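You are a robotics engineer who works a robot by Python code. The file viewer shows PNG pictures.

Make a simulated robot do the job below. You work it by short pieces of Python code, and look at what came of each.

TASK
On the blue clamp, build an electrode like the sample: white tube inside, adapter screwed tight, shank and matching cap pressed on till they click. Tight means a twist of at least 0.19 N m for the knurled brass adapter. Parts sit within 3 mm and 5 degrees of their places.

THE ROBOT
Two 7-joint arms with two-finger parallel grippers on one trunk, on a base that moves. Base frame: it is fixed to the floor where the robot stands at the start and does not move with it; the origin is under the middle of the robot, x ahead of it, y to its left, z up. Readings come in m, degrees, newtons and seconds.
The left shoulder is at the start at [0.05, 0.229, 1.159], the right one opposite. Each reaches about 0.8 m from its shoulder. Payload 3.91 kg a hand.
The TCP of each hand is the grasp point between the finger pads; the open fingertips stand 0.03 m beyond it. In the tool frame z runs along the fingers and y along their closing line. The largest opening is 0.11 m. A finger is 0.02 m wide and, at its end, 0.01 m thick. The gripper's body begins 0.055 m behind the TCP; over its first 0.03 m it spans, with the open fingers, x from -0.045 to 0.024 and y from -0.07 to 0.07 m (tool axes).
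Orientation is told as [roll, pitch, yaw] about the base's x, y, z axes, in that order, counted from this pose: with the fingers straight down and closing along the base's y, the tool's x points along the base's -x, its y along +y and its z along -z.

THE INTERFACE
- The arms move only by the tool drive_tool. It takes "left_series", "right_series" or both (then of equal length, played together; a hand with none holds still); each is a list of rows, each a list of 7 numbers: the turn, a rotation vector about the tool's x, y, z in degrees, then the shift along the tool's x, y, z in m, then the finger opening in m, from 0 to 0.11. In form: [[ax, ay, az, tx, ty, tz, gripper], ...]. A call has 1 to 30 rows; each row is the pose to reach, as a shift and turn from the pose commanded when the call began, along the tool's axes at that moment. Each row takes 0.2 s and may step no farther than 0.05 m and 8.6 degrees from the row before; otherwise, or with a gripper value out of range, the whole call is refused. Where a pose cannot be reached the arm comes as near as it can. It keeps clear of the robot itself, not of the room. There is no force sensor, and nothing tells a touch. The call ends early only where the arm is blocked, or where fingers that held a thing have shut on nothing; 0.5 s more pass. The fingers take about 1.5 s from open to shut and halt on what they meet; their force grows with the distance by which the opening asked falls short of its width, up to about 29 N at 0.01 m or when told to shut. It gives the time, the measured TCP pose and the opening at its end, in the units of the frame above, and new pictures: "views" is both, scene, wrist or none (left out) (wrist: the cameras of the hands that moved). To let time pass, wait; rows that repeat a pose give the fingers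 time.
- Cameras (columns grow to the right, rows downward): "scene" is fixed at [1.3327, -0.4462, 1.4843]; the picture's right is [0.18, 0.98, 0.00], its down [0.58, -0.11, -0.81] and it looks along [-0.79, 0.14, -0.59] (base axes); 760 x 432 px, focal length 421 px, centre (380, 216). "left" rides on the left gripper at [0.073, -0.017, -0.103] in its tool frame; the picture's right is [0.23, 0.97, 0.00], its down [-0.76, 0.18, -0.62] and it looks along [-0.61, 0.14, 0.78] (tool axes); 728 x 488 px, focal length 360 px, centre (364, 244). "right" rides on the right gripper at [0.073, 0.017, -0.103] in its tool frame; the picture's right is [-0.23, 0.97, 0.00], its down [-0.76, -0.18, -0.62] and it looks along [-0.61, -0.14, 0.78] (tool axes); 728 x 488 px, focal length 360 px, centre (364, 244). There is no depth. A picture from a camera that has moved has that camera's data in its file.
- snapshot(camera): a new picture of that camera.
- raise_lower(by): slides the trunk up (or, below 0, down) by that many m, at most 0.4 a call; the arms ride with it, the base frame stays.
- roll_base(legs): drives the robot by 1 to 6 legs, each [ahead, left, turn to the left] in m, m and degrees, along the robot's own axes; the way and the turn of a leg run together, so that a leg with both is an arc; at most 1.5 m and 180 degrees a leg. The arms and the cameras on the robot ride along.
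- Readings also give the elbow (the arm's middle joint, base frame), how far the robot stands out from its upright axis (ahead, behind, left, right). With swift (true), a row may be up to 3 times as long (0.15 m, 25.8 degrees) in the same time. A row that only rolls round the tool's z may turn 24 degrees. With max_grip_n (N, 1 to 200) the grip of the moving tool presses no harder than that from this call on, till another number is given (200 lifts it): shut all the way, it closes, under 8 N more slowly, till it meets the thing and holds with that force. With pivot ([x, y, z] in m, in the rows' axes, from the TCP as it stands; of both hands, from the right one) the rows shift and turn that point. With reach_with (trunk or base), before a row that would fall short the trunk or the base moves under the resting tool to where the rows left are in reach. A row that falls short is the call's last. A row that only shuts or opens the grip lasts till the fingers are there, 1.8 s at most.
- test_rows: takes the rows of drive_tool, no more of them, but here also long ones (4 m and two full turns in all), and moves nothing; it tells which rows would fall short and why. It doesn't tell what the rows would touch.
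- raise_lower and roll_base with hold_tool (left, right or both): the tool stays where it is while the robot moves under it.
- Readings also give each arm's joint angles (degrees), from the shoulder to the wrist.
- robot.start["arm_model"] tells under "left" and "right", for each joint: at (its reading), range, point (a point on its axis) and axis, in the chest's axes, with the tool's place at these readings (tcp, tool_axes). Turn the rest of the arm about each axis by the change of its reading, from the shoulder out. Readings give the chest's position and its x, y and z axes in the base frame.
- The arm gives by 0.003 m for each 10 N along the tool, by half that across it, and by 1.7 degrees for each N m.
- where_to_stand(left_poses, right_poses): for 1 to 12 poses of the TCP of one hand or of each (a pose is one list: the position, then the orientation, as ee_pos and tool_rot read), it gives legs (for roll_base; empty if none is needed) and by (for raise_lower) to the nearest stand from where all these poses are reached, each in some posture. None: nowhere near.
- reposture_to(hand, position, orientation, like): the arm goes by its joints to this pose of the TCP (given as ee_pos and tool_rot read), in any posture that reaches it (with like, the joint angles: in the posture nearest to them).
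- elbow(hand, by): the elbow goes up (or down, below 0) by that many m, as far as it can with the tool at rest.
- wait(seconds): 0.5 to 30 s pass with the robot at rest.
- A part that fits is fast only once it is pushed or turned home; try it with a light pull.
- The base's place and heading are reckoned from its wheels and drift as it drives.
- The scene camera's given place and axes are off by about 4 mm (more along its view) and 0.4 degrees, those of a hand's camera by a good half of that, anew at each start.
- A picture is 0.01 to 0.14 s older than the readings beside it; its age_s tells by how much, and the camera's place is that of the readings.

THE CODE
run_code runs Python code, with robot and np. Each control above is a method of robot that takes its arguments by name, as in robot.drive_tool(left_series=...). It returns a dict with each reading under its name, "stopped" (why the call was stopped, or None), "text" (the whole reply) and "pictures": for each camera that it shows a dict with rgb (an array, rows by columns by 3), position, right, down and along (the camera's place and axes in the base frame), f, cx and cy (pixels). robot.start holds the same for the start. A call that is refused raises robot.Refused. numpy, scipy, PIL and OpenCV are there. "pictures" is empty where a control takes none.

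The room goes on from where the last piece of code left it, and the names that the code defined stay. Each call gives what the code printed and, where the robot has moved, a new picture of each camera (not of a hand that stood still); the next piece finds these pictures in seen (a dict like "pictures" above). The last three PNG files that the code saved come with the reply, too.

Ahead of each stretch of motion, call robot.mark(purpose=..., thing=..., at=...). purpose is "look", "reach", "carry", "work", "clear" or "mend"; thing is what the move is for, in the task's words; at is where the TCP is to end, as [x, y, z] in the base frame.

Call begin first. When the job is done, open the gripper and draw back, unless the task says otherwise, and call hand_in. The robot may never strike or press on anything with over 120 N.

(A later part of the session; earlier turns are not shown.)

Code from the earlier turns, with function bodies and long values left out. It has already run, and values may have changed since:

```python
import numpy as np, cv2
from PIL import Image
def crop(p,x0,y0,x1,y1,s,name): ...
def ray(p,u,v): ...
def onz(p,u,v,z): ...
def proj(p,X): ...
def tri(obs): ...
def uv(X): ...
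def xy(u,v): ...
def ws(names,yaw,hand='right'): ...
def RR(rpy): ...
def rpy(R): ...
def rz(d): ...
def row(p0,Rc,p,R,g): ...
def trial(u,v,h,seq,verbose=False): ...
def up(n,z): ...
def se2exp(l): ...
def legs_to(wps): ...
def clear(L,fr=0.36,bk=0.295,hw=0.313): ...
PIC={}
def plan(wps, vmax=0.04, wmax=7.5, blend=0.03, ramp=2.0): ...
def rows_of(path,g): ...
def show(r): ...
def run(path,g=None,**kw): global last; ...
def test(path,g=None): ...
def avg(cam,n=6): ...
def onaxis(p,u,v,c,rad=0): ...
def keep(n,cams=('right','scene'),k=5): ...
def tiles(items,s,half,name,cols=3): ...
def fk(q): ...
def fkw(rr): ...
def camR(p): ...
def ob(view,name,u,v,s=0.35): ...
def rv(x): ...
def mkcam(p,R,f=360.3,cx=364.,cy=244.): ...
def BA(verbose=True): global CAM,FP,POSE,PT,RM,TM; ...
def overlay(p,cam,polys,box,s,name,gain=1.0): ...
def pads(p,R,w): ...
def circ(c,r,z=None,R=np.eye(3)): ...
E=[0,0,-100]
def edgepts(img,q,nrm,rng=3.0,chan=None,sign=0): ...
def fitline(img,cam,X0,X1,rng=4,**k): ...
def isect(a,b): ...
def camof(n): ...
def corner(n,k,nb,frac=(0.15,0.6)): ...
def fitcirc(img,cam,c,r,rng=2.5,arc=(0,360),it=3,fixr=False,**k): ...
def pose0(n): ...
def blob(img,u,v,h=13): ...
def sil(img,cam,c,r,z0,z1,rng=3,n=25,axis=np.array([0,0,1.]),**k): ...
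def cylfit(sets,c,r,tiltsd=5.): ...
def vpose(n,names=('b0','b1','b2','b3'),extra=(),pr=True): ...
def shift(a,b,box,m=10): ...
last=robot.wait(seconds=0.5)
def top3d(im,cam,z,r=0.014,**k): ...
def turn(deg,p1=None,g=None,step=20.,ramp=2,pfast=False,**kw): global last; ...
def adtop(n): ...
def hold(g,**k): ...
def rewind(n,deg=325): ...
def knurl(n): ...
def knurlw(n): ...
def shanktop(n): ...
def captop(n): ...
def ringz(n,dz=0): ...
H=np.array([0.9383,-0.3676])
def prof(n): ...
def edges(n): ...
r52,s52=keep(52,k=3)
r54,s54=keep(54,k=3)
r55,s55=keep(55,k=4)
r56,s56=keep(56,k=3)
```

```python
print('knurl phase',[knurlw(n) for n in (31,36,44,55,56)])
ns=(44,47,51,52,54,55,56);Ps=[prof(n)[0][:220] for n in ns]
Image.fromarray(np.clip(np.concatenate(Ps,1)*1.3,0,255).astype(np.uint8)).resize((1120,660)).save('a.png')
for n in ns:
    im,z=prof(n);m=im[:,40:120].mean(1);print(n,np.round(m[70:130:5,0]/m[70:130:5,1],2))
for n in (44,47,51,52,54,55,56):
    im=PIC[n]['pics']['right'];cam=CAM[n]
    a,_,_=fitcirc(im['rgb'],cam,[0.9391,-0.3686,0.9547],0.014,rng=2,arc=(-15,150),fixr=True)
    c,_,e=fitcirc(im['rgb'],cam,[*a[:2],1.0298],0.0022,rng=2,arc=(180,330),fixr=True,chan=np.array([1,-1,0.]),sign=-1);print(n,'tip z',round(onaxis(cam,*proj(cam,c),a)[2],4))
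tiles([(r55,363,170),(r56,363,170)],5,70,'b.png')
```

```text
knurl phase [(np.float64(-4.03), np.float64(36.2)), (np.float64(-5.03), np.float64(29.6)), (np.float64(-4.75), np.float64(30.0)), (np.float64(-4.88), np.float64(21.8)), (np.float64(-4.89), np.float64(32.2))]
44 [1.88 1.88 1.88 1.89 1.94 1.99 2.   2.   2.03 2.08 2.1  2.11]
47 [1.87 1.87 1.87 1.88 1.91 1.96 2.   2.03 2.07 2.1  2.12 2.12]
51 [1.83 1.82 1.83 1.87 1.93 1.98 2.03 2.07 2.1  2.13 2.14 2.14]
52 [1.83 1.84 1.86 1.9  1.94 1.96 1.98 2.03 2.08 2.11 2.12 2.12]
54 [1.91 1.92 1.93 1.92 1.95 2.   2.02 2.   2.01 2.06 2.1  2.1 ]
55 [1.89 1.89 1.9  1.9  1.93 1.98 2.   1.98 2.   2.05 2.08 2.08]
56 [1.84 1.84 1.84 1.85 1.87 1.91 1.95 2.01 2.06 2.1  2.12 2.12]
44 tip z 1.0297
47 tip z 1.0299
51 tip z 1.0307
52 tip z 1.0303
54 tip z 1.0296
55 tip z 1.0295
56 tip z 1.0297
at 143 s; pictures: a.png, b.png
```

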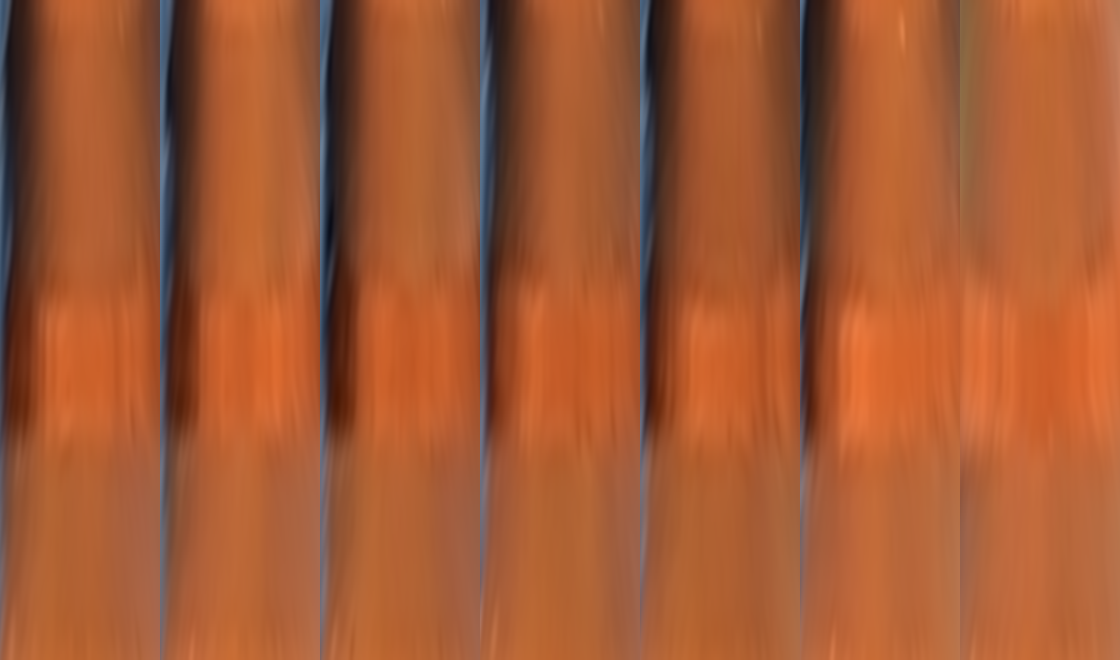

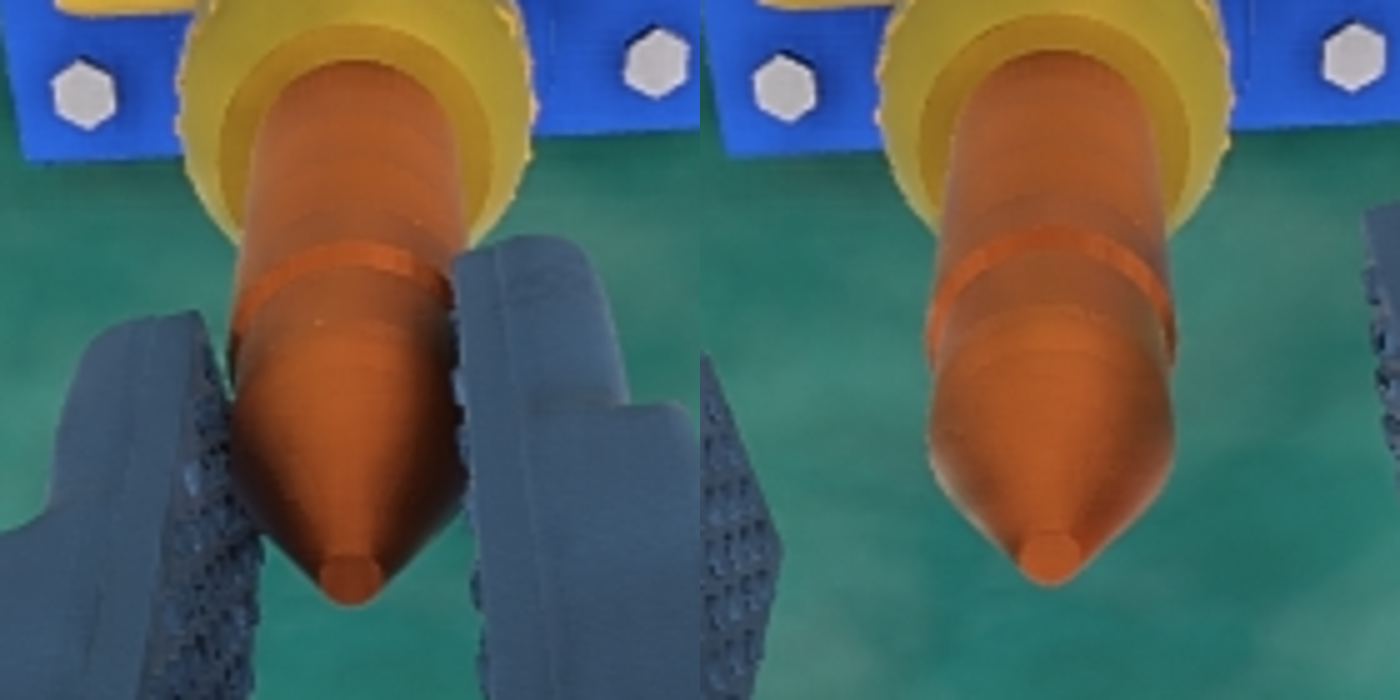

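Request:
hand_in()

```text
Handed in.
```

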